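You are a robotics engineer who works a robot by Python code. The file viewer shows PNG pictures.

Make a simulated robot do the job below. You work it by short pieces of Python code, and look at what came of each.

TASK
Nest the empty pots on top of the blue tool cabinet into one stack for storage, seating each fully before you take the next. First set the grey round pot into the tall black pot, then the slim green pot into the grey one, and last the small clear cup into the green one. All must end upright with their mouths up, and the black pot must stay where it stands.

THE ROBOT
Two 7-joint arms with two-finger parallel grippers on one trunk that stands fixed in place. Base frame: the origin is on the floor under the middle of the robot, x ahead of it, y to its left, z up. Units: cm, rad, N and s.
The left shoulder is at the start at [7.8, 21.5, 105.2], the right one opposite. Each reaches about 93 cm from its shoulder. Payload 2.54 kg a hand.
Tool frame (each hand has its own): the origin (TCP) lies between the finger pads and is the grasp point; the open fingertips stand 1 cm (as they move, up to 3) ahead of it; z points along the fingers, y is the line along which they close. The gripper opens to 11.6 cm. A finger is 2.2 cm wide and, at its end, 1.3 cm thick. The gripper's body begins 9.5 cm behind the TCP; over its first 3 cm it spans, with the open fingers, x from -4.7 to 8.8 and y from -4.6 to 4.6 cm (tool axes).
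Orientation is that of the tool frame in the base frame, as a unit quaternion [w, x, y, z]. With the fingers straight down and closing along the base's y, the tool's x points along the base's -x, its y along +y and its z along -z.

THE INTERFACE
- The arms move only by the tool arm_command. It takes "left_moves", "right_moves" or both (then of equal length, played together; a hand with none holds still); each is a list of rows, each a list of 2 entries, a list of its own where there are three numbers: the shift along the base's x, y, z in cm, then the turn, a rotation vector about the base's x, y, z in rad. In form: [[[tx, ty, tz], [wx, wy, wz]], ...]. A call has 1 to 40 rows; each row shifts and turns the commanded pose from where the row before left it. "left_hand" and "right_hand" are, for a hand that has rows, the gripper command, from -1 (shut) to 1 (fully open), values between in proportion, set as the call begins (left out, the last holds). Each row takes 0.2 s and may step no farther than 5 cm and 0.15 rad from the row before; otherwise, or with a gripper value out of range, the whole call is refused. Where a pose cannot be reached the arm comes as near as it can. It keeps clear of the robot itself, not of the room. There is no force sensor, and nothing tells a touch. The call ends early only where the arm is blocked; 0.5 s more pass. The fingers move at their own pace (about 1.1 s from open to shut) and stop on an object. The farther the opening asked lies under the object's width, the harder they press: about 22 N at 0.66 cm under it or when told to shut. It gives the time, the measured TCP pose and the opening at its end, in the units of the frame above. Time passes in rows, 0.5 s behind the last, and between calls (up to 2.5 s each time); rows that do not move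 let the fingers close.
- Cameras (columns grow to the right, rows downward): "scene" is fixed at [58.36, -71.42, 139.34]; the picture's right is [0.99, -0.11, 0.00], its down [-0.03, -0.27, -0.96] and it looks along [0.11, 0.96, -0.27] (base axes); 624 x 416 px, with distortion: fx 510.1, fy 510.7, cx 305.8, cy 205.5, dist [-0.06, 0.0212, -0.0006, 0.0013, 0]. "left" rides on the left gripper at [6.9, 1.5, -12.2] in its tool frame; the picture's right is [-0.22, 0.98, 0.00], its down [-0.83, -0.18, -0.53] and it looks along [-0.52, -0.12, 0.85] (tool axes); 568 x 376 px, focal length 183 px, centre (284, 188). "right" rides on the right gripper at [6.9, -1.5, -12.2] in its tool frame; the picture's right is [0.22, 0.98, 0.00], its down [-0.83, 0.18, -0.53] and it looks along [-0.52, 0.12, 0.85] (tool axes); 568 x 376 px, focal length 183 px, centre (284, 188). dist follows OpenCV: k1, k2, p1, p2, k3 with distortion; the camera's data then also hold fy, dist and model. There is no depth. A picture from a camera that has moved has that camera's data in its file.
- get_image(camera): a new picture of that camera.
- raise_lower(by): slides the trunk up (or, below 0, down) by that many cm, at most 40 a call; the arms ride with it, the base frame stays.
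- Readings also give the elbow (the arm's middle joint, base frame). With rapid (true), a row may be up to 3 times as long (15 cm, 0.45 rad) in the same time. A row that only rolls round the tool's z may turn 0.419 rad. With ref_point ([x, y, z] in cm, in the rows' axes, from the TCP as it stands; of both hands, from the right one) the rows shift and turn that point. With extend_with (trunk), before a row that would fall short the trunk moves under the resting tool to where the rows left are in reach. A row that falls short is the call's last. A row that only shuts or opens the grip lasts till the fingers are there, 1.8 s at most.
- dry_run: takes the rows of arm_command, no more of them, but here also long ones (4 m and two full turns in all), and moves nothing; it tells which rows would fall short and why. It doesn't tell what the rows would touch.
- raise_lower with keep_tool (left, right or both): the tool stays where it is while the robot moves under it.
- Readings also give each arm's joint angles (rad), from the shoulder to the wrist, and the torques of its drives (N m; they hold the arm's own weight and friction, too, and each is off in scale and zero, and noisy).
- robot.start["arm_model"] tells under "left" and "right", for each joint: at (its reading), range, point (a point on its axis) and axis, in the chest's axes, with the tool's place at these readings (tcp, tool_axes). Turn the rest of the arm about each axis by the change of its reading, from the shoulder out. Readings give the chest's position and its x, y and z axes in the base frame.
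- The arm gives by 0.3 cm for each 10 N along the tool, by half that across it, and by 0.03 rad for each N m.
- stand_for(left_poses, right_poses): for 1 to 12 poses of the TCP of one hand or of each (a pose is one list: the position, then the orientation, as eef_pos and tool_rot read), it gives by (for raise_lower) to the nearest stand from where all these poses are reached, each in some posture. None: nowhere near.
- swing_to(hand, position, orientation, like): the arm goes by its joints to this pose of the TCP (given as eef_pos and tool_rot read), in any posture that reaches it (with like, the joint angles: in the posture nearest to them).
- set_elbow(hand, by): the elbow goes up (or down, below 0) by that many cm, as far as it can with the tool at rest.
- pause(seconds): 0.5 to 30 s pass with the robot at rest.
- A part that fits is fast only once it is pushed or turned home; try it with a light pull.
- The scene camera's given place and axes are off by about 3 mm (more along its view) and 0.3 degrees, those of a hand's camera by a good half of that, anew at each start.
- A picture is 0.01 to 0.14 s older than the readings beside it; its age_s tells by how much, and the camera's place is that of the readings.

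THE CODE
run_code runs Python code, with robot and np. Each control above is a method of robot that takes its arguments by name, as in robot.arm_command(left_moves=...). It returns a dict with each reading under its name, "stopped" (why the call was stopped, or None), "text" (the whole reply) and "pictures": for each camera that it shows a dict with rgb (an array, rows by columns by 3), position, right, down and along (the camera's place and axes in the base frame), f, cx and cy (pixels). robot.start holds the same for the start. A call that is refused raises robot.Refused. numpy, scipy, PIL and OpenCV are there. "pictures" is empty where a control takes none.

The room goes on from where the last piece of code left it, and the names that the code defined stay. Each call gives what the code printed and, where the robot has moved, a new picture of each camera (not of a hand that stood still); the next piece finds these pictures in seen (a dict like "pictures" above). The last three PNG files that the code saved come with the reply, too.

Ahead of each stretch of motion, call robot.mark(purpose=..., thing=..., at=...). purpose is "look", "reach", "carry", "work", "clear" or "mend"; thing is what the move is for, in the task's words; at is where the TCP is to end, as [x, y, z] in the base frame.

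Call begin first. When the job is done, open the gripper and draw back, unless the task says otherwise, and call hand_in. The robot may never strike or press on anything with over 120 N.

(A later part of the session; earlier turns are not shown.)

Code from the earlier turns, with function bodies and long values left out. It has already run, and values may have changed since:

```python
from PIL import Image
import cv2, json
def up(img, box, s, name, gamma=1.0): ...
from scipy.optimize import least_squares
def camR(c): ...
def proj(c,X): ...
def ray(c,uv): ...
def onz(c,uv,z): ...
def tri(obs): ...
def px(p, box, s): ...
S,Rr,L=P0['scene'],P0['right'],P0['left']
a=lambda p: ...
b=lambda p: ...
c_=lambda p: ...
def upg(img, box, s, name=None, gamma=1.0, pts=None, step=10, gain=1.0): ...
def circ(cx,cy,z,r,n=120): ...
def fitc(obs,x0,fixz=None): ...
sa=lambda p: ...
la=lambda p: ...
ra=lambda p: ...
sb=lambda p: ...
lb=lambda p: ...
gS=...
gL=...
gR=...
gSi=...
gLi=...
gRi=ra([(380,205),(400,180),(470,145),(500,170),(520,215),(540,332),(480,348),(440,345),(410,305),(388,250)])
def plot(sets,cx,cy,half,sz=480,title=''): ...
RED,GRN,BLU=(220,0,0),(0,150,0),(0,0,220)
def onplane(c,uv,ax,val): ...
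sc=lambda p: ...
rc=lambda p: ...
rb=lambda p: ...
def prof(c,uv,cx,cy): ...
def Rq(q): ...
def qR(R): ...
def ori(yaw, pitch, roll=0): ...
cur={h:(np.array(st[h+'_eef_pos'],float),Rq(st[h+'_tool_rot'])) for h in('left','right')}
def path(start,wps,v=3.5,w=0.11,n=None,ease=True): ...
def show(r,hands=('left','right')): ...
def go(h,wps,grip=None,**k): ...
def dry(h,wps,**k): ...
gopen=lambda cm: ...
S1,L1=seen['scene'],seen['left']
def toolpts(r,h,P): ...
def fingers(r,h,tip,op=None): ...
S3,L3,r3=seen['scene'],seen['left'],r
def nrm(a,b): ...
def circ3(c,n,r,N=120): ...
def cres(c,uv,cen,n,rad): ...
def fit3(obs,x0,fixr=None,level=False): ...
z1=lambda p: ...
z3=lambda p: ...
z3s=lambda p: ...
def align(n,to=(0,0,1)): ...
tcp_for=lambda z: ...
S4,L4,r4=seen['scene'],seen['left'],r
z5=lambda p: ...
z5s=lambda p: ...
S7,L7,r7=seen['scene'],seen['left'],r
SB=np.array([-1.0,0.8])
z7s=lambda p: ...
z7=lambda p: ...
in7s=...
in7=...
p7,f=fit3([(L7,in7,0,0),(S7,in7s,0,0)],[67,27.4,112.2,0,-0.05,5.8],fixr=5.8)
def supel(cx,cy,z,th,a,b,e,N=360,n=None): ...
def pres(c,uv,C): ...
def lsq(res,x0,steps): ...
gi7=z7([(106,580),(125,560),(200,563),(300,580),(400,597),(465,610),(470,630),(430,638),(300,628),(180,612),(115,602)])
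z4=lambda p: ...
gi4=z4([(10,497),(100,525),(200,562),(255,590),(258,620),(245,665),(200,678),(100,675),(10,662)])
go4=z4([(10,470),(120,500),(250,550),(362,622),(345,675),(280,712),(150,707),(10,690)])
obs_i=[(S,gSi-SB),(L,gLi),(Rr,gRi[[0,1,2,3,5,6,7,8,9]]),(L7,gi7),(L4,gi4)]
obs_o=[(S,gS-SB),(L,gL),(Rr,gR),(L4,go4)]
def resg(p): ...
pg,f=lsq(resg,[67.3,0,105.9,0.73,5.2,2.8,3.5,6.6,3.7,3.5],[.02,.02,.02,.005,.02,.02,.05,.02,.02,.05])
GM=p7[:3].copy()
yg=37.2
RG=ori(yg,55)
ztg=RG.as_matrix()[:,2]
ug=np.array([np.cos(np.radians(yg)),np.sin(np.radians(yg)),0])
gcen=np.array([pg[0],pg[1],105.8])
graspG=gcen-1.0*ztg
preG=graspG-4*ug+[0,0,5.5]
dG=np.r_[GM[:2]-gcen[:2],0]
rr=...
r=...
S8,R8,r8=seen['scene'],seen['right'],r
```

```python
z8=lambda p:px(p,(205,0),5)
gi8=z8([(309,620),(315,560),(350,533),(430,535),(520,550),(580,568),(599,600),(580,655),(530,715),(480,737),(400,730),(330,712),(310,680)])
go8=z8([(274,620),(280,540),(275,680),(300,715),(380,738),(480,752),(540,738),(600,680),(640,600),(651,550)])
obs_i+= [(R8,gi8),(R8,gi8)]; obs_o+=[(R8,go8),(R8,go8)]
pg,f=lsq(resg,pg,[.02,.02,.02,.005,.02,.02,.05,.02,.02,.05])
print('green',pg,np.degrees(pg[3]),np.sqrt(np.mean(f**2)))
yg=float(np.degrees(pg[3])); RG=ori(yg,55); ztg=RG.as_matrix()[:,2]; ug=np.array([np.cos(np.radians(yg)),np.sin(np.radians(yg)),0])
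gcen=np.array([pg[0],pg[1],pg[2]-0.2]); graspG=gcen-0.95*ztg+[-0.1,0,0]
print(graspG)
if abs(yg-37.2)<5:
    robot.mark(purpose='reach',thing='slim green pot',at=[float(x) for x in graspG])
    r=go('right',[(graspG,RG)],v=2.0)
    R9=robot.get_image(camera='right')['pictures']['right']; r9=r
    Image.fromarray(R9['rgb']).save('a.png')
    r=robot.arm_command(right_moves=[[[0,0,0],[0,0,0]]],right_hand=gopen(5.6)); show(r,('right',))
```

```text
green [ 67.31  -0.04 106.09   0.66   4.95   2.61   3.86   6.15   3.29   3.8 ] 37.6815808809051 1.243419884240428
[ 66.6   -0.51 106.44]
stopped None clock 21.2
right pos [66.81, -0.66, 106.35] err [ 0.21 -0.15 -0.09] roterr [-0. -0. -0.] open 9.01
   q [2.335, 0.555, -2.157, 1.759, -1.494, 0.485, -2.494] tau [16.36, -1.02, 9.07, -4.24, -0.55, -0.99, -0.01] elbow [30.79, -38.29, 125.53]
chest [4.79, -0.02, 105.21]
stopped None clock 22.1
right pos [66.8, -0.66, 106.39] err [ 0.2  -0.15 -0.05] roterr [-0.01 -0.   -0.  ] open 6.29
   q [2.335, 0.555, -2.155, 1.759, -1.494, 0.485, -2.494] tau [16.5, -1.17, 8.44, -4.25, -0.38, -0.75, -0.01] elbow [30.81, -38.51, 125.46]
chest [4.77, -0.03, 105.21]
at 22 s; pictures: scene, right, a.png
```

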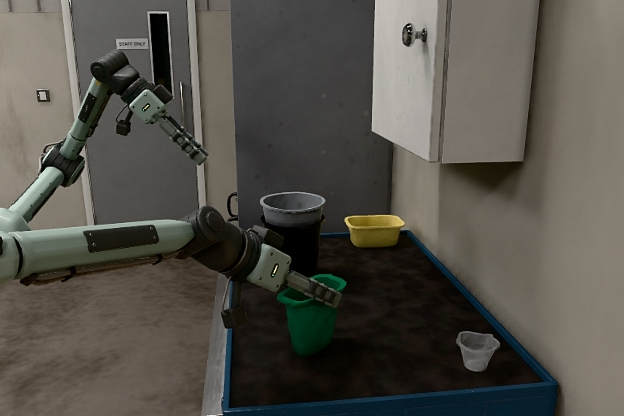

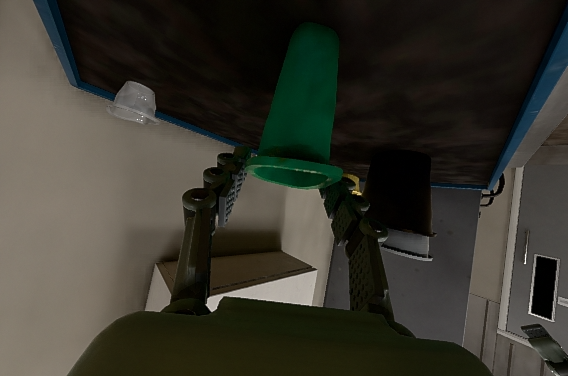

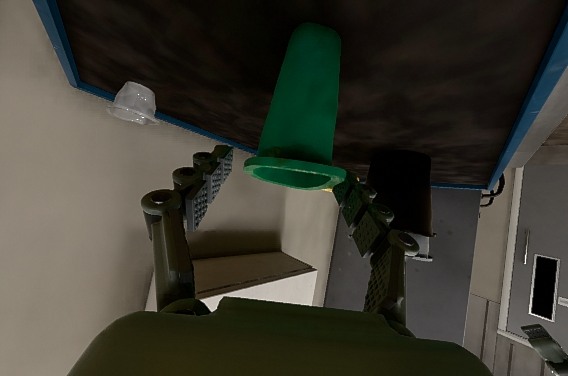

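```python
r10=r; R10=seen['right']
pa=np.array(r10['right_eef_pos'])
offG=np.array([pg[0]+0.1,pg[1]-0.15,pg[2]])-pa   # rim centre from the TCP
print(offG)
tG=lambda z: np.r_[GM[:2],z]-offG+[-0.1,0.05,0.05]
top=tG(124.7)
wps=[(graspG+[0,0.8,5.5],RG),(graspG+0.25*(top-graspG)*[1,1,0]+[0,0,14],RG),(graspG+0.58*(top-graspG)*[1,1,0]+[0,0,18.5],RG),(top,RG)]
rr=dry('right',wps,v=3.2)
if 'every row is in reach' in rr['text']:
    robot.mark(purpose='carry',thing='slim green pot',at=[float(x) for x in tG(115)])
    rows,X,R=path(cur['right'],wps,v=3.2)
    r=robot.arm_command(right_moves=rows,left_moves=[[[0,0,0],[0,0,0]]]*len(rows),left_hand=1); cur['right']=(X[-1],R[-1]); show(r)
```

```text
[ 0.61  0.47 -0.3 ]
14 every row is in reach
stopped None clock 25.4
left pos [47.07, 36.93, 121.89] err [ 0.07 -0.07 -0.11] roterr [-0. -0.  0.] open 11.56
   q [2.693, 1.269, -1.754, 1.869, -1.403, 1.717, -2.538] tau [7.14, -11.27, 9.3, -3.82, -0.42, -0.98, -0.03] elbow [13.61, 54.2, 116.49]
right pos [66.3, 27.16, 125.09] err [ 0.07 -0.07  0.04] roterr [-0.   -0.01 -0.  ] open 6.21
   q [2.332, -0.241, -1.815, 0.745, -1.115, 0.935, -2.723] tau [17.26, 7.94, 4.95, -5.17, -0.56, -1.25, -0.07] elbow [32.3, -11.28, 127.93]
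chest [4.78, -0.04, 105.21]
at 25 s; pictures: scene, right, left
```

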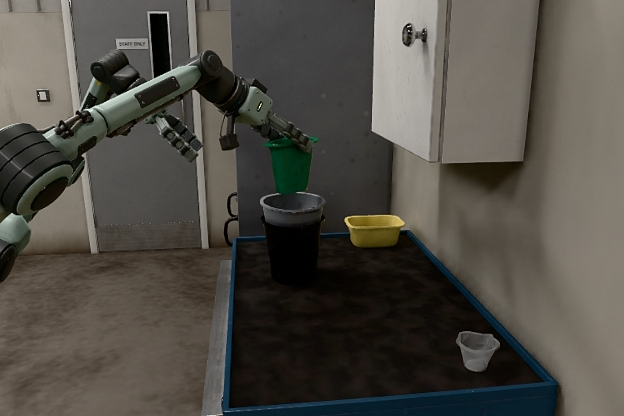

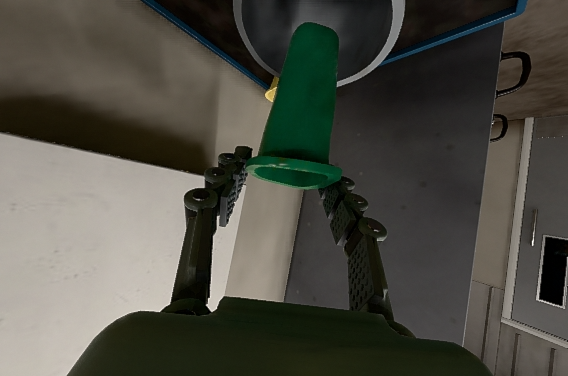

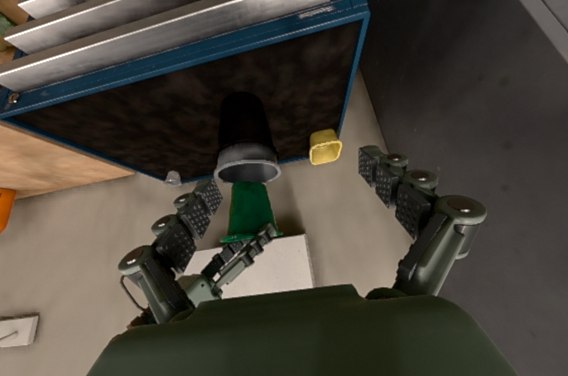

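```python
S11,L11,R11,r11=seen['scene'],seen['left'],seen['right'],r
gc=np.array(r11['right_eef_pos'])+offG; print(gc)
th=pg[3]
def gm(gc): return np.vstack([supel(gc[0],gc[1],gc[2]-.12,th,*pg[7:],N=100),supel(gc[0],gc[1],gc[2]-10.2,th,3.4,1.8,3.5,N=80)])
a1=upg(S11['rgb'],(250,120,340,235),8,None,0.6,pts=[(proj(S11,gm(gc))+SB,(255,0,0)),(proj(S11,circ(*GM,5.8))+SB,(255,255,0))])
a2=upg(L11['rgb'],(205,140,295,255),8,None,0.6,pts=[(proj(L11,gm(gc)),(255,0,0)),(proj(L11,circ(*GM,5.8)),(255,255,0))])
Image.fromarray(np.hstack([a1,a2])).save('a.png')
upg(R11['rgb'],(220,0,420,200),5,'b.png',0.6,pts=[(proj(R11,gm(gc)),(255,0,0)),(proj(R11,circ(*GM,5.8)),(255,255,0))])
```

```text
[ 66.91  27.63 124.79]
at 25 s; pictures: a.png, b.png
```

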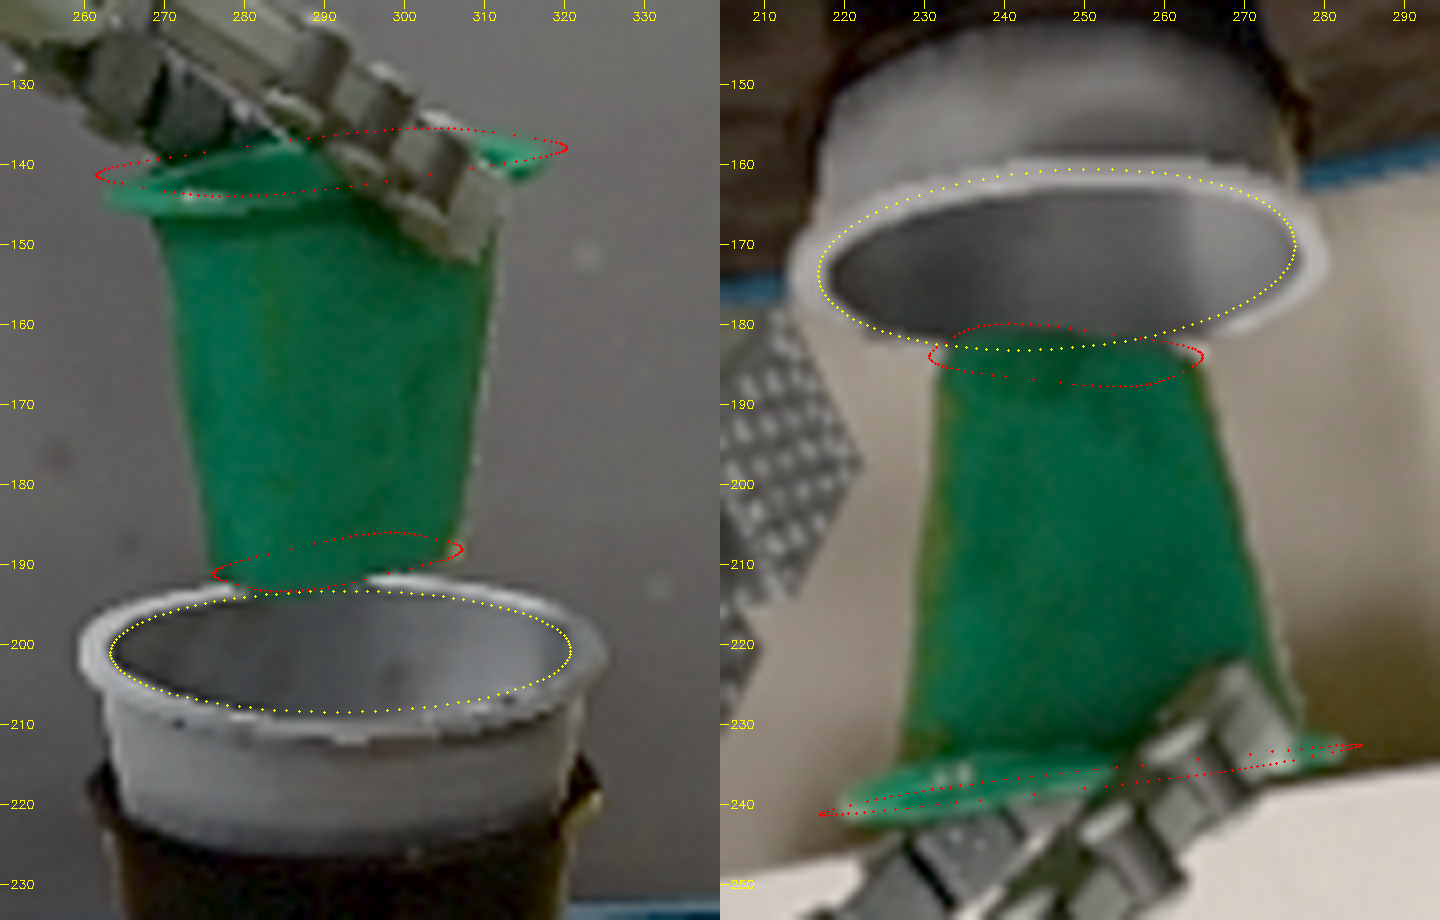

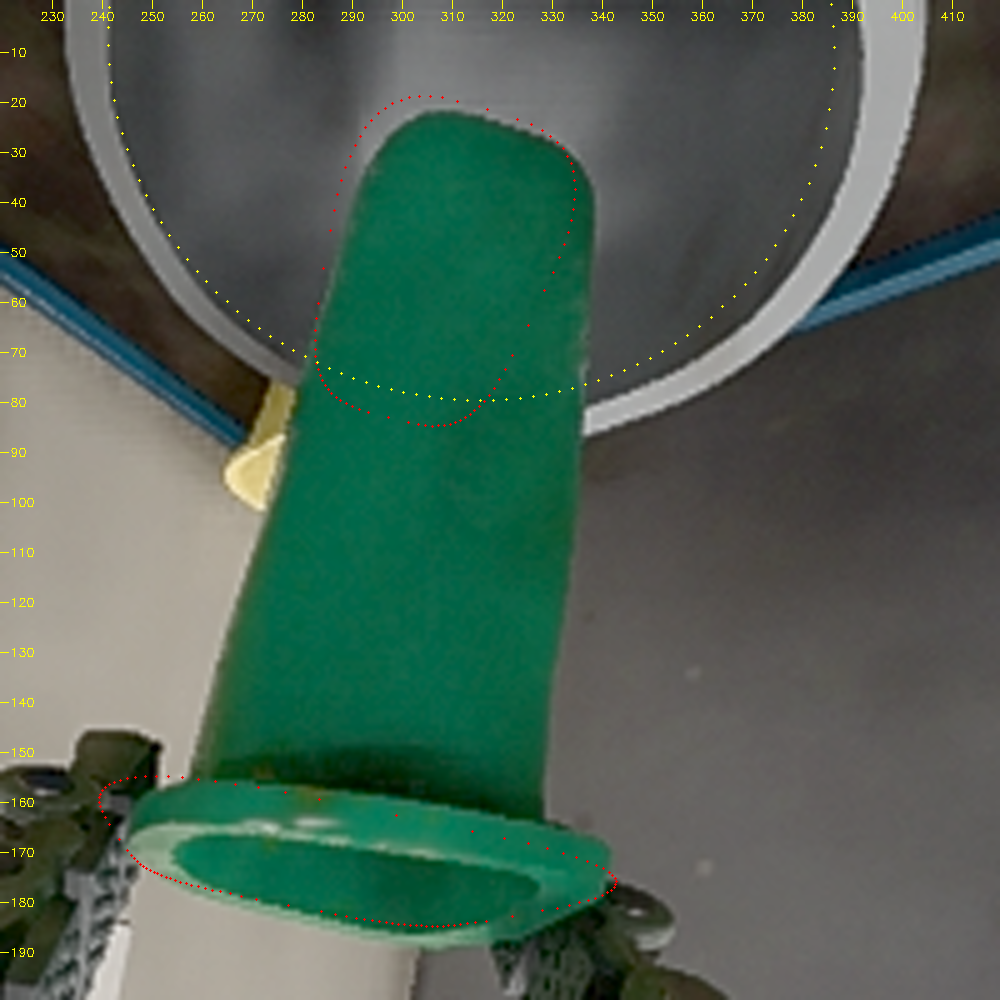

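```python
p0=cur['right'][0].copy(); zr0=124.6
def at_rim(z): return p0+[0.05,0.0,z-zr0]
r=go('right',[(at_rim(115.7),RG)],v=2.0)
z=115.7
def loaded(r,h,t0): 
    return (r[h+'_eef_pos'][2]-cur[h][0][2])>0.2 or np.linalg.norm(np.array(r[h+'_joint torques'][4:6])-t0)>0.55
t0=np.array(r11['right_joint torques'][4:6])
while not loaded(r,'right',t0) and z>113.9:
    t0=np.array(r['right_joint torques'][4:6]); z-=0.55
    r=go('right',[(at_rim(z),RG)],n=1); print('rim cmd',z)
```

```text
stopped None clock 27.2
right pos [66.45, 27.03, 116.22] err [ 0.17 -0.2   0.07] roterr [-0.01  0.   -0.  ] open 6.21
   q [2.313, -0.173, -1.951, 1.028, -1.197, 0.737, -2.519] tau [16.85, 6.84, 5.99, -6.48, -0.58, -0.97, -0.07] elbow [33.63, -13.36, 127.65]
chest [4.77, 0.06, 105.23]
stopped None clock 27.8
right pos [66.36, 27.19, 115.67] err [ 0.08 -0.04  0.07] roterr [-0.  0. -0.] open 6.21
   q [2.309, -0.175, -1.958, 1.04, -1.206, 0.724, -2.505] tau [17.91, 6.99, 6.09, -5.76, -0.67, -0.99, -0.04] elbow [33.49, -13.47, 127.79]
chest [4.78, 0.06, 105.23]
rim cmd 115.15
stopped None clock 28.7
right pos [66.41, 26.98, 115.11] err [ 0.13 -0.25  0.06] roterr [ 0. -0. -0.] open 6.21
   q [2.309, -0.166, -1.969, 1.065, -1.22, 0.703, -2.478] tau [17.76, 7.51, 5.68, -5.93, -0.71, -1.08, -0.05] elbow [33.4, -14.12, 127.72]
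chest [4.78, 0.06, 105.22]
rim cmd 114.60000000000001
stopped None clock 29.3
right pos [66.26, 27.1, 114.69] err [-0.02 -0.13  0.19] roterr [ 0.01 -0.    0.  ] open 6.21
   q [2.311, -0.164, -1.977, 1.084, -1.232, 0.686, -2.459] tau [15.77, 6.22, 5.64, -5.86, -0.42, -0.6, -0.1] elbow [33.58, -14.07, 127.77]
chest [4.76, 0.06, 105.23]
rim cmd 114.05000000000001
at 29 s; pictures: scene, right
```

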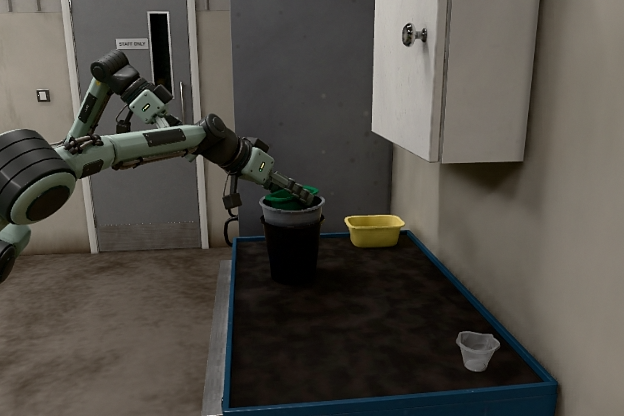

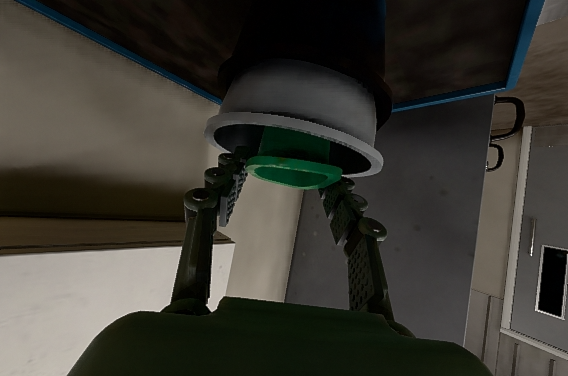

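```python
S12,R12,r12=seen['scene'],seen['right'],r
L12=robot.get_image(camera='left')['pictures']['left']
a1=upg(S12['rgb'],(250,160,340,240),8,None,0.6,pts=[(proj(S12,circ(*GM,5.8))+SB,(255,255,0))])
a2=upg(L12['rgb'],(205,140,295,220),8,None,0.6,pts=[(proj(L12,circ(*GM,5.8)),(255,255,0))])
Image.fromarray(np.hstack([a1,a2])).save('a.png')
upg(R12['rgb'],(190,50,400,220),5,'b.png',0.55)
```

```text
at 29 s; pictures: a.png, b.png
```

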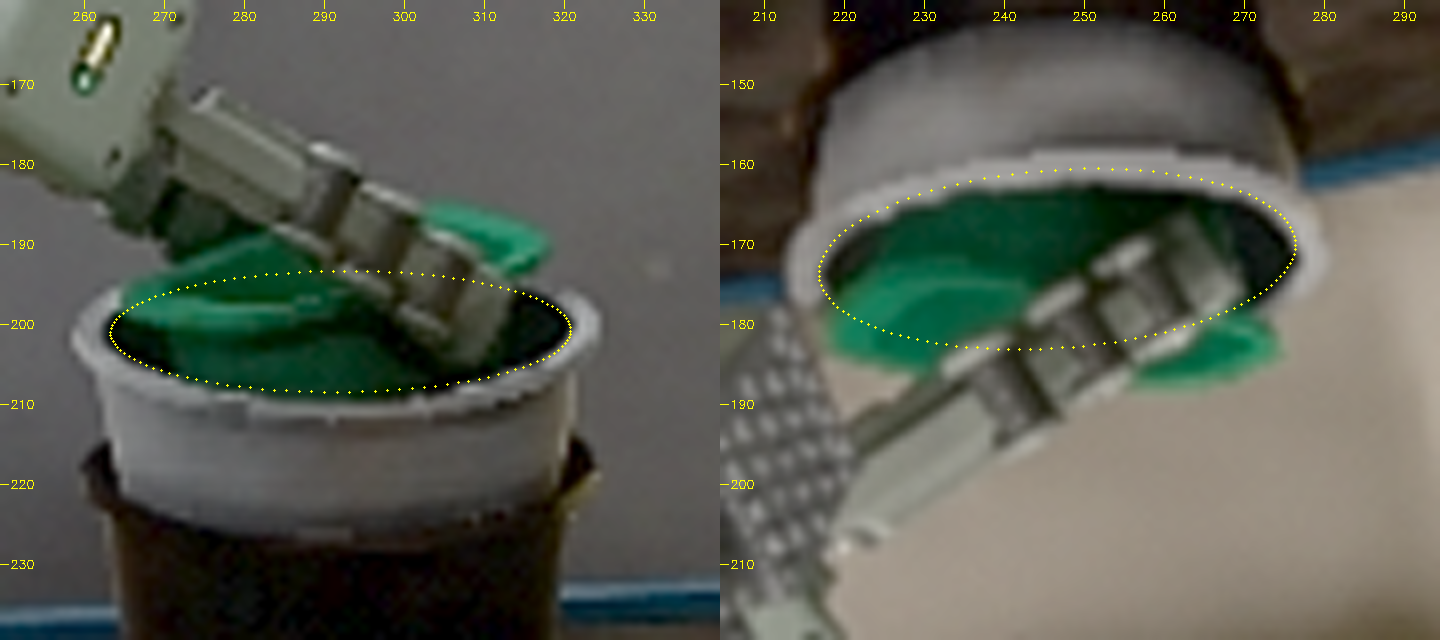

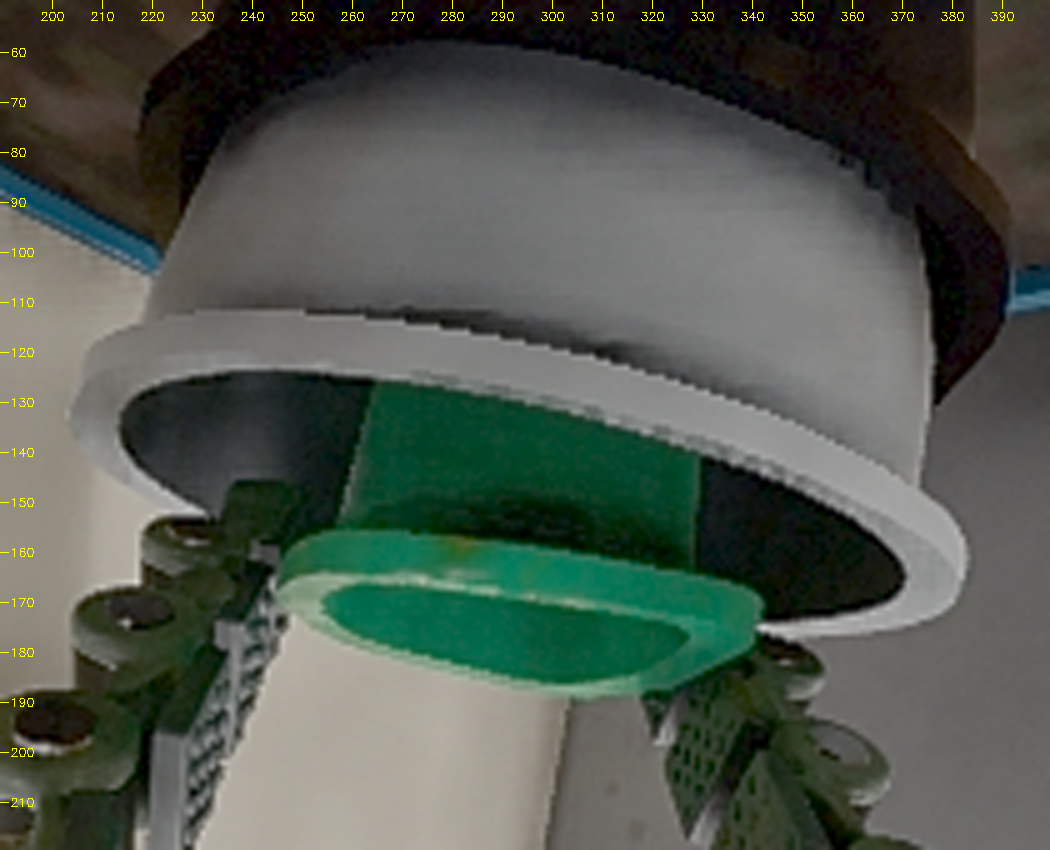

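```python
z3c=lambda p:px(p,(0,30),10); z8c=lambda p:px(p,(125,55),14); z4c=lambda p:px(p,(0,0),5); z1c=lambda p:px(p,(0,70),9)
# centre line of the rim's top, as seen in each picture
rimS=sc([(195,305),(205,240),(212,182),(265,166),(340,165),(430,183),(520,200),(655,208),(675,250),(735,292),(762,330),(735,372),(680,405),(600,430),(500,432),(390,418),(290,385),(225,340)])-SB
rimR=rb([(230,490),(250,425),(300,362),(370,345),(470,345),(535,378),(590,410),(592,470),(530,525),(465,590),(390,588),(310,588),(238,545)])
rimL3=z3c([(10,375),(60,330),(130,312),(250,335),(400,380),(500,425),(590,495),(650,580),(700,650),(620,652),(520,665),(420,660),(320,615),(180,520),(80,440)])
rimR8=z8c([(205,490),(240,435),(300,415),(400,425),(520,475),(640,550),(730,625),(765,670),(700,680),(630,680),(570,680),(470,635),(350,610),(250,565)])
rimL1=z1c([(10,465),(120,470),(220,485),(300,515),(400,565),(470,625),(515,675),(420,682),(310,695),(200,660),(100,615),(10,575)])
K=4
def cupcurve(p,N=240,dr=0,dz=0):
    t=np.linspace(0,2*np.pi,N,endpoint=False)
    rr=p[3]+dr+sum(p[4+2*(k-2)]*np.cos(k*t)+p[5+2*(k-2)]*np.sin(k*t) for k in range(2,6))
    zz=p[2]+dz+sum(p[12+2*(k-1)]*np.cos(k*t)+p[13+2*(k-1)]*np.sin(k*t) for k in range(1,4))
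    return np.c_[p[0]+rr*np.cos(t),p[1]+rr*np.sin(t),zz]
cobs=[(S,rimS),(Rr,rimR),(L3,rimL3),(R8,rimR8),(L1,rimL1)]
def resc(p):
    C=cupcurve(p); out=[]
    for i,(c,uv) in enumerate(cobs): out+=pres(c,uv+p[18+2*i:20+2*i],C)
    return np.r_[out,p[4:18]*2.0,p[18:]*1.2]
pc,f=lsq(resc,np.r_[90.7,-8.9,100.2,2.8,np.zeros(14),np.zeros(2*len(cobs))],[.02]*18+[.1]*(2*len(cobs)))
print(pc,np.sqrt(np.mean(f**2)))
C=cupcurve(pc)
for ang in range(0,180,10):
    d=np.array([np.cos(np.radians(ang)),np.sin(np.radians(ang))]); s=C[:,:2]@d
    print(ang,round(np.ptp(s),2),C[s.argmin()],C[s.argmax()])
im=plot([(C[::4],RED)],91,-9,5)
a1=upg(S['rgb'],(445,320,515,380),8,None,0.8,pts=[(proj(S,C[::2])+SB-pc[18:20],(255,0,0))])
a2=upg(L3['rgb'],(0,40,80,100),8,None,0.8,pts=[(proj(L3,C[::2])-pc[22:24],(255,0,0))])
Image.fromarray(np.hstack([im,a1,a2])).save('a.png')
```

```text
[ 91.03  -8.79 100.03   2.69   0.13  -0.09   0.1   -0.06  -0.15   0.11  -0.18   0.04   0.1    0.1    0.04  -0.04   0.06  -0.08   0.92   0.78  -0.02  -0.11
   0.82  -0.87   0.83   0.99  -1.03   0.75] 0.6795024877972408
0 5.46 [88.27 -8.93 99.92] [ 93.74  -7.91 100.14]
10 5.61 [88.3  -9.22 99.93] [ 93.72  -7.67 100.11]
20 5.67 [88.39 -9.57 99.95] [ 93.66  -7.45 100.09]
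30 5.68 [ 88.67 -10.15  99.96] [ 93.59  -7.31 100.08]
40 5.67 [ 89.03 -10.68  99.95] [ 93.5   -7.18 100.07]
50 5.6 [ 89.29 -10.94  99.93] [ 93.39  -7.07 100.06]
60 5.44 [ 89.53 -11.11  99.91] [ 93.26  -6.98 100.05]
70 5.19 [ 89.73 -11.2   99.89] [ 93.04  -6.88 100.04]
80 5.28 [ 89.94 -11.25  99.87] [ 90.35  -5.96 100.18]
90 5.32 [ 90.15 -11.27  99.85] [ 90.19  -5.95 100.17]
100 5.56 [ 92.73 -11.12 100.  ] [ 89.95  -5.96 100.16]
110 5.83 [ 92.97 -11.06 100.04] [ 89.8   -6.01 100.15]
120 5.99 [ 93.12 -10.99 100.07] [ 89.65  -6.08 100.14]
130 6.03 [ 93.33 -10.85 100.11] [ 89.52  -6.17 100.13]
140 5.96 [ 93.44 -10.73 100.14] [ 89.35  -6.33 100.11]
150 5.78 [ 93.53 -10.6  100.16] [ 89.16  -6.6  100.07]
160 5.63 [ 93.6  -10.45 100.18] [88.39 -8.3  99.91]
170 5.55 [ 93.66 -10.21 100.21] [88.3  -8.64 99.91]
at 29 s; pictures: a.png
```

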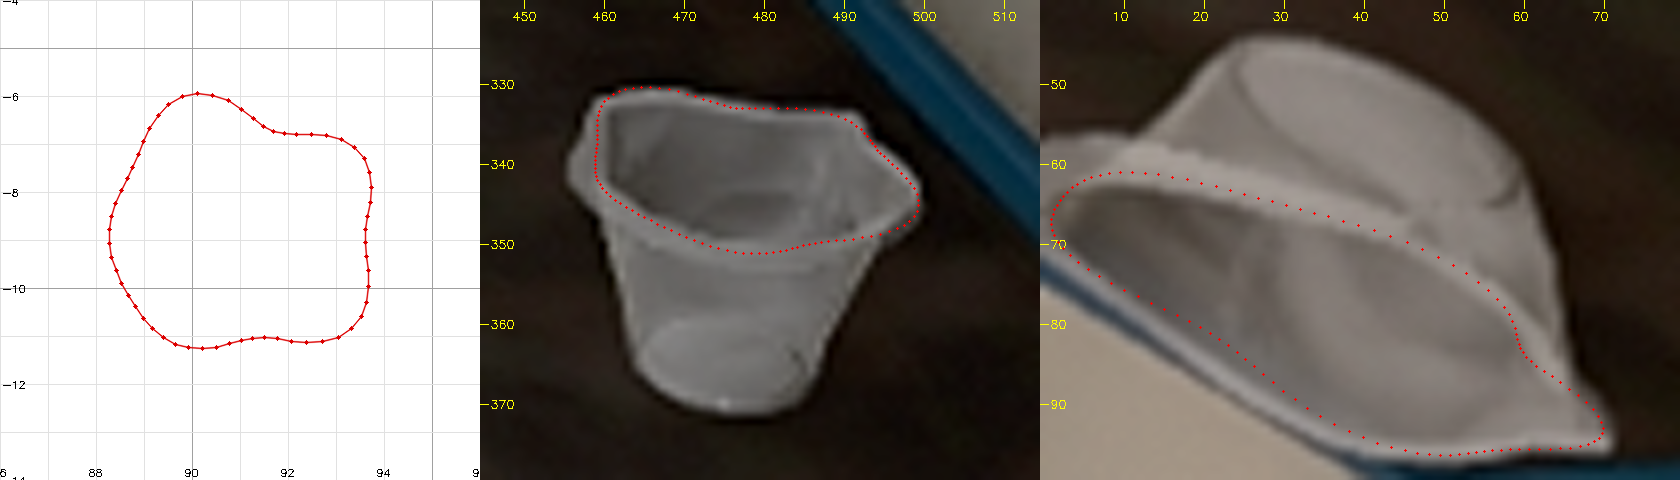

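```python
yc=-4; RC=ori(yc,50); ztc=RC.as_matrix()[:,2]; uc=np.array([np.cos(np.radians(yc)),np.sin(np.radians(yc)),0])
cupc=np.array([90.6,-8.65,100.0])
graspC=cupc-2.0*ztc; preC=graspC-3.0*uc+[0,0,4.5]
p0=cur['right'][0].copy()
w1=[(p0+[-0.8,-0.6,4.6],RG)]
w2=[(np.array([69.5,17,119.5]),ori(29,54)),(preC,RC)]
rr=dry('right',w1+w2+[(graspC,RC)],v=4.0,w=0.14)
if 'every row is in reach' in rr['text']:
    robot.mark(purpose='clear',thing='slim green pot',at=[float(x) for x in w1[0][0]])
    r=robot.arm_command(right_moves=[[[0,0,0],[0,0,0]]],right_hand=gopen(8.2)); show(r,('right',))
    R13=robot.get_image(camera='right')['pictures']['right']; r13=r
    S13=robot.get_image(camera='scene')['pictures']['scene']
    upg(R13['rgb'],(190,50,400,220),5,'b.png',0.55)
```

```text
16 every row is in reach
stopped None clock 30.1
right pos [66.26, 27.01, 114.48] err [-0.02 -0.22 -0.02] roterr [ 0. -0.  0.] open 8.18
   q [2.311, -0.164, -1.979, 1.084, -1.232, 0.689, -2.461] tau [16.71, 6.91, 6.15, -6.51, -0.55, -0.83, -0.09] elbow [33.58, -14.07, 127.77]
chest [4.77, 0.06, 105.22]
at 30 s; pictures: scene, right, b.png
```

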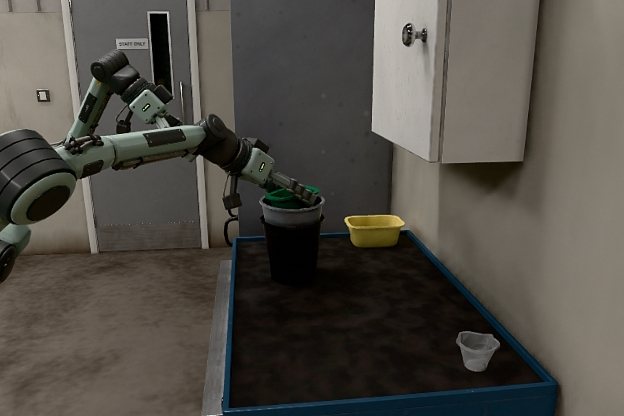

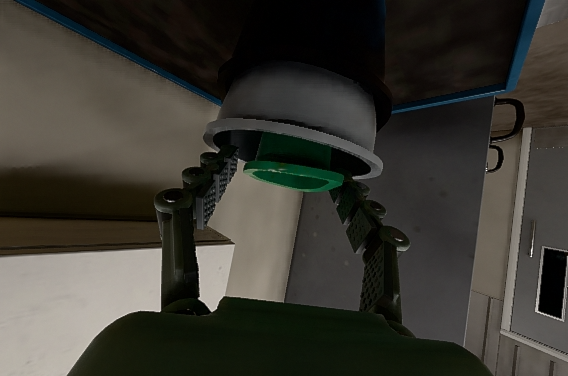

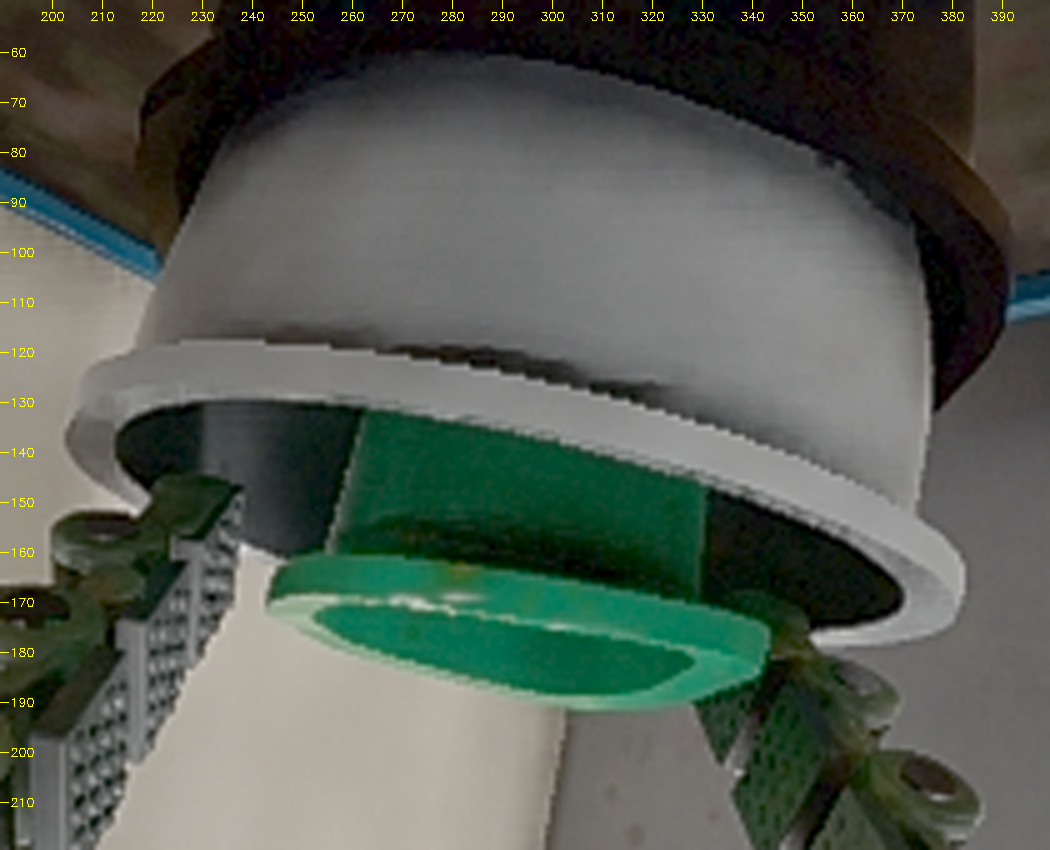

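```python
r=go('right',w1,v=2.3,ease=False)
R14=robot.get_image(camera='right')['pictures']['right']; r14=r
robot.mark(purpose='reach',thing='small clear cup',at=[float(x) for x in graspC])
r=go('right',w2,v=4.0,w=0.12)
Image.fromarray(R14['rgb']).save('a.png')
```

```text
stopped None clock 31.1
right pos [65.4, 26.52, 119.13] err [-0.08 -0.11  0.03] roterr [ 0. -0.  0.] open 8.18
   q [2.349, -0.154, -1.922, 1.026, -1.169, 0.775, -2.541] tau [16.72, 7.33, 5.49, -5.83, -0.68, -1.08, 0.01] elbow [32.57, -14.33, 128.97]
chest [4.86, 0.02, 105.31]
stopped None clock 34.2
right pos [86.28, -8.41, 105.76] err [ 0.2  -0.08 -0.03] roterr [-0. -0.  0.] open 8.18
   q [2.073, 0.136, -2.176, 0.894, -1.511, 0.876, -2.236] tau [21.98, 0.54, 5.3, -4.9, -0.96, -0.79, 0.01] elbow [39.04, -24.46, 120.88]
chest [4.84, 0.02, 105.28]
at 34 s; pictures: scene, right, a.png
```

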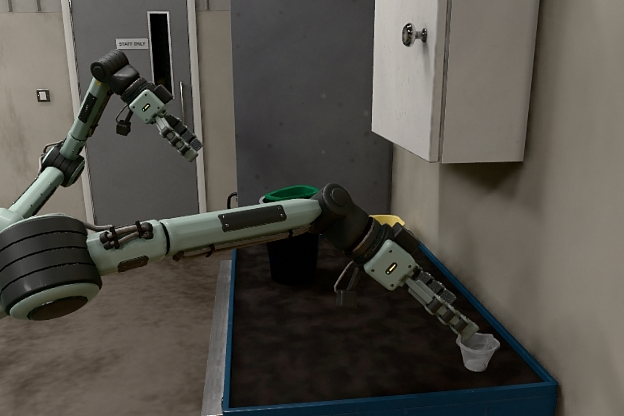

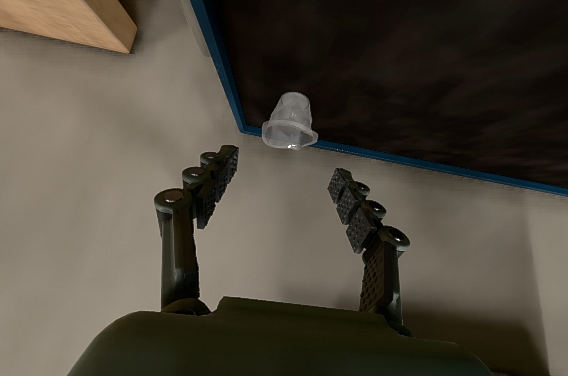

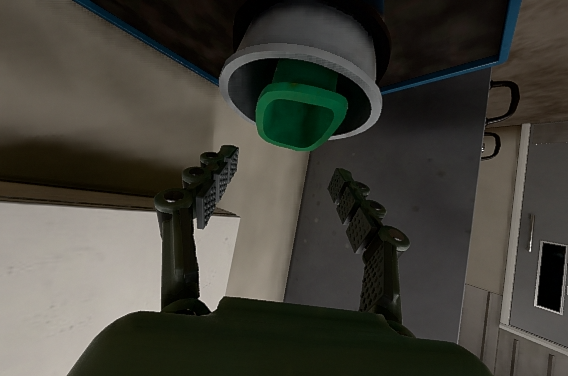

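```python
S15,R15,r15=seen['scene'],seen['right'],r
L15=robot.get_image(camera='left')['pictures']['left']
upg(R15['rgb'],(250,85,330,160),12,'a.png',0.8,pts=[(proj(R15,C[::2]),(255,0,0))])
upg(R14['rgb'],(245,70,360,160),9,'b.png',0.6)
a1=upg(S15['rgb'],(250,170,340,220),8,None,0.6)
a2=upg(L15['rgb'],(205,150,295,200),8,None,0.6)
Image.fromarray(np.hstack([a1,a2])).save('c.png')
```

```text
at 34 s; pictures: a.png, b.png, c.png
```

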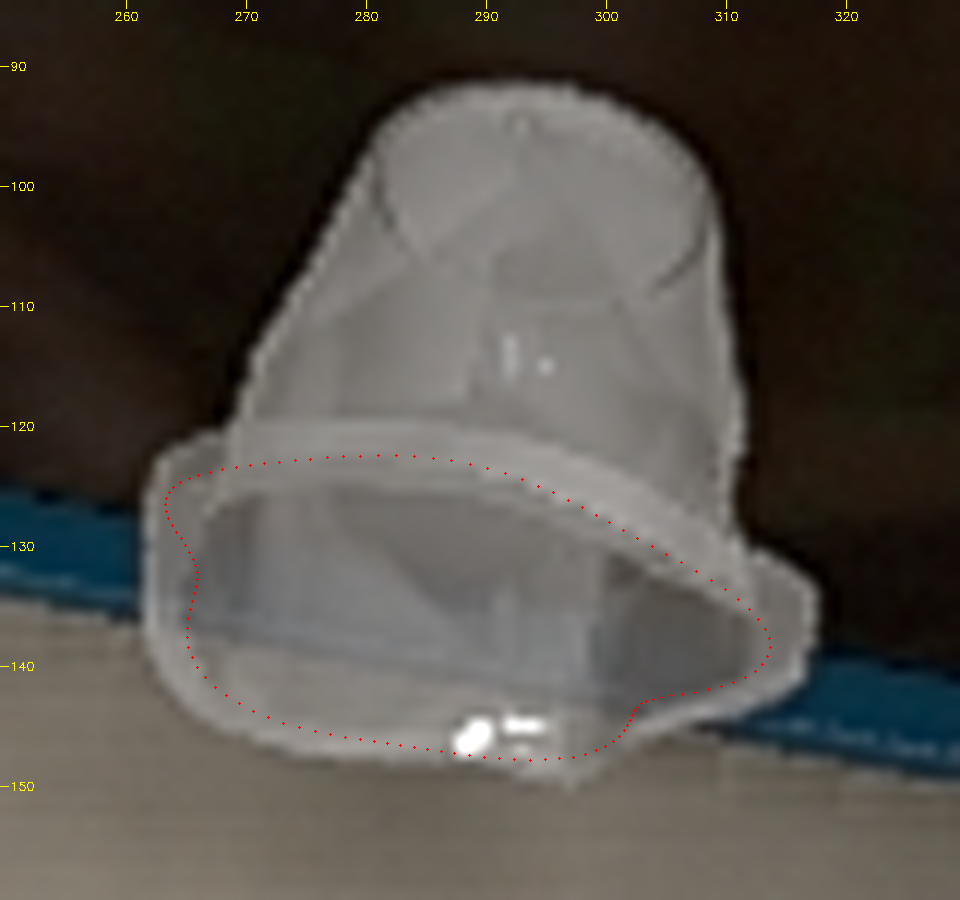

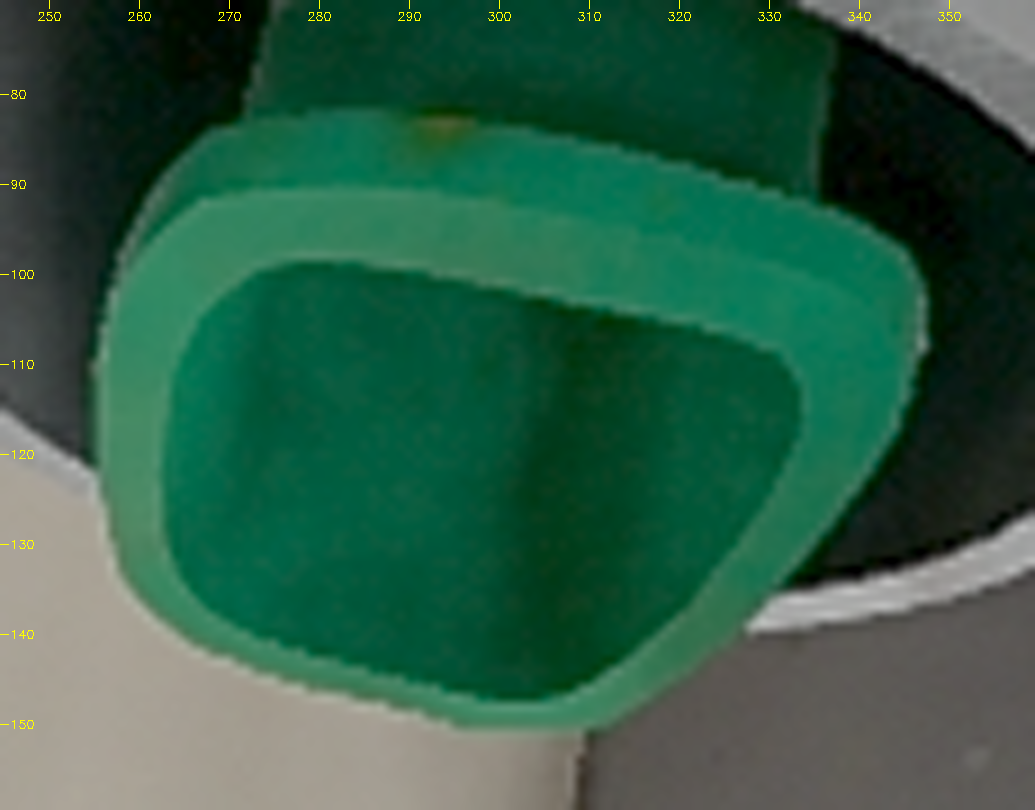

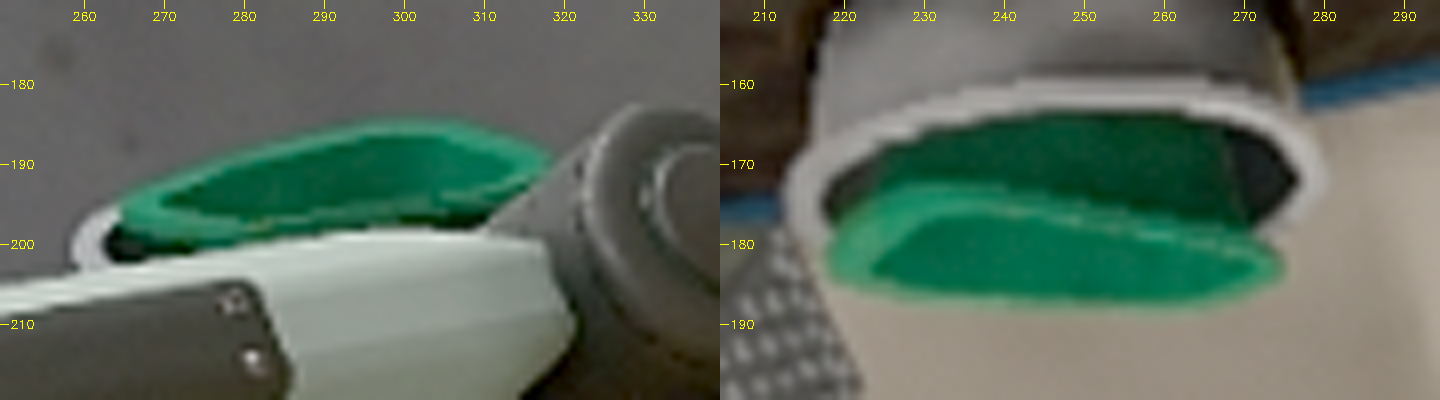

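```python
z14=lambda p:px(p,(245,70),9)
gi14=z14([(163,480),(172,380),(200,310),(260,268),(330,260),(450,278),(600,308),(720,330),(785,357),(803,410),(780,475),(740,545),(680,615),(600,678),(520,702),(420,684),(300,654),(210,615),(172,555)])
z15s=lambda p:px(p,(250,170),8); z15l=lambda p:px(p,(205,150),8)
gi15s=z15s([(160,205),(220,183),(290,158),(360,137),(420,136),(470,150),(515,170),(490,188),(400,203),(300,215),(230,217)])-SB
gi15l=z15l([(150,272),(175,235),(215,210),(270,212),(350,225),(450,245),(535,268),(500,290),(420,298),(300,292),(200,285)])
def resm(p):
    n=nrm(p[7],p[8]); Cg=supel(*p[:7],n=n); out=[]
    out+=pres(R14,gi14,Cg); out+=pres(S15,gi15s+p[9:11],Cg); out+=pres(L15,gi15l+p[11:13],Cg)
    return np.r_[out,p[9:13]*1.5]
pm,f=lsq(resm,[66.8,27.6,114.2,0.66,4.9,2.6,3.8,0.001,0.001,0,0,0,0],[.02,.02,.02,.005,.02,.02,.05,.003,.003,.1,.1,.1,.1])
print('mouth',pm,np.degrees(pm[3]),np.degrees(pm[7:9]),np.sqrt(np.mean(f**2)))
z15=lambda p:px(p,(250,85),12)
rim15=z15([(170,600),(180,520),(230,475),(330,465),(440,467),(540,490),(640,535),(730,585),(790,630),(780,680),(700,708),(620,740),(570,770),(480,748),(360,742),(260,730),(190,685)])
cobs=[(S,rimS),(Rr,rimR),(L3,rimL3),(R8,rimR8),(L1,rimL1),(R15,rim15)]
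def resc(p):
    C=cupcurve(p); out=[]
    for i,(c,uv) in enumerate(cobs): out+=pres(c,uv+p[18+2*i:20+2*i],C)
    return np.r_[out,p[4:18]*2.0,p[18:-2]*1.2,p[-2:]*4]
pc,f=lsq(resc,np.r_[pc,0,0],[.02]*18+[.1]*(2*len(cobs)))
print(pc,np.sqrt(np.mean(f**2))); C=cupcurve(pc)
for ang in (76,86,96):
    d=np.array([np.cos(np.radians(ang)),np.sin(np.radians(ang))]); s=C[:,:2]@d
    print(ang,round(np.ptp(s),2),C[s.argmin()],C[s.argmax()])
print('edges',onplane(R15,z15([(143,520),(143,610),(820,600),(812,680),(160,452),(780,555)]),0,90.2))
print('body',onplane(R15,z15([(228,430),(735,530),(255,345),(745,410),(372,145),(712,190)]),0,90.6))
print('base', onz(R15,z15([(372,170),(520,82),(705,200),(560,310)]),95.85), onz(S,sc([(275,630),(440,730),(585,660),(430,555)])-SB,95.85))
upg(R15['rgb'],(205,125,375,240),6,'a.png',0.6,pts=[(proj(R15,fingers(r15,'right',2.2)),(0,255,255))])
```

```text
mouth [ 67.15  27.89 114.45   0.68   4.91   2.68   3.89  -0.01   0.01   0.    -1.63   0.56   0.81] 39.11466377722678 [-0.43  0.78] 0.8135180591960315
[ 91.01  -8.75 100.08   2.7    0.11  -0.11   0.09  -0.06  -0.15   0.16  -0.18   0.03   0.1    0.11   0.04  -0.04   0.04  -0.12   0.74   0.45   0.09  -0.04
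   0.95  -0.8    0.92   1.24  -1.14   0.9   -0.    -0.05] 0.6895364711714651
76 5.24 [ 89.87 -11.15  99.89] [ 90.32  -5.86 100.26]
86 5.34 [ 90.15 -11.19  99.85] [ 90.15  -5.84 100.25]
96 5.57 [ 92.58 -11.17 100.04] [ 89.98  -5.84 100.24]
edges [[ 90.2  -11.44  99.98]
 [ 90.2  -11.29 100.78]
 [ 90.2   -5.55  99.53]
 [ 90.2   -5.51 100.27]
 [ 90.2  -11.41  99.34]
 [ 90.2   -5.95  99.19]]
body [[ 90.6  -10.91  98.82]
 [ 90.6   -6.32  98.83]
 [ 90.6  -10.82  97.98]
 [ 90.6   -6.4   97.69]
 [ 90.6  -10.13  95.86]
 [ 90.6   -7.01  95.63]]
base [[ 90.98 -10.11  95.85]
 [ 89.37  -8.91  95.85]
 [ 90.45  -7.08  95.85]
 [ 92.61  -8.11  95.85]] [[ 89.53  -8.15  95.85]
 [ 90.49 -10.15  95.85]
 [ 92.58  -9.13  95.85]
 [ 91.8   -6.99  95.85]]
at 34 s; pictures: a.png
```

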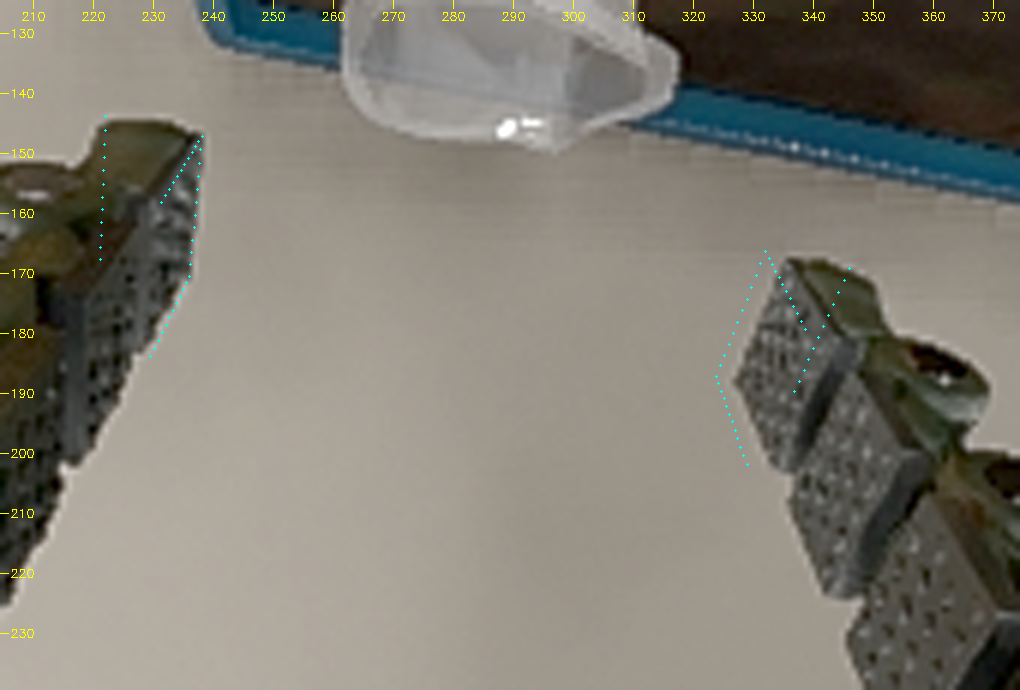

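```python
graspC=np.array([88.9,-8.45,101.4])
robot.mark(purpose='reach',thing='small clear cup',at=[float(x) for x in graspC])
r=go('right',[(graspC,RC)],v=1.8)
R16=robot.get_image(camera='right')['pictures']['right']; r16=r
r=robot.arm_command(right_moves=[[[0,0,0],[0,0,0]]],right_hand=gopen(5.3)); show(r,('right',))
R17=robot.get_image(camera='right')['pictures']['right']; S17=robot.get_image(camera='scene')['pictures']['scene']; r17=r
a1=upg(R16['rgb'],(215,100,365,215),5,None,0.6); a2=upg(R17['rgb'],(215,100,365,215),5,None,0.6)
Image.fromarray(np.hstack([a1,a2])).save('a.png')
upg(S17['rgb'],(435,305,515,380),10,'b.png',0.7)
```

```text
stopped None clock 35.6
right pos [89.04, -8.43, 101.36] err [ 0.14  0.02 -0.04] roterr [-0.   -0.    0.01] open 8.18
   q [1.955, 0.082, -2.173, 0.744, -1.518, 0.826, -2.292] tau [23.05, 0.72, 5.05, -4.55, -0.86, -0.8, -0.01] elbow [40.72, -22.7, 117.3]
chest [4.85, 0.02, 105.28]
stopped None clock 36.8
right pos [89.01, -8.46, 101.27] err [ 0.11 -0.01 -0.13] roterr [-0. -0.  0.] open 5.55
   q [1.955, 0.084, -2.173, 0.747, -1.52, 0.824, -2.288] tau [23.13, 1.19, 5.44, -4.56, -0.75, -0.7, -0.05] elbow [40.66, -22.81, 117.34]
chest [4.85, 0.02, 105.28]
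at 37 s; pictures: scene, right, a.png, b.png
```

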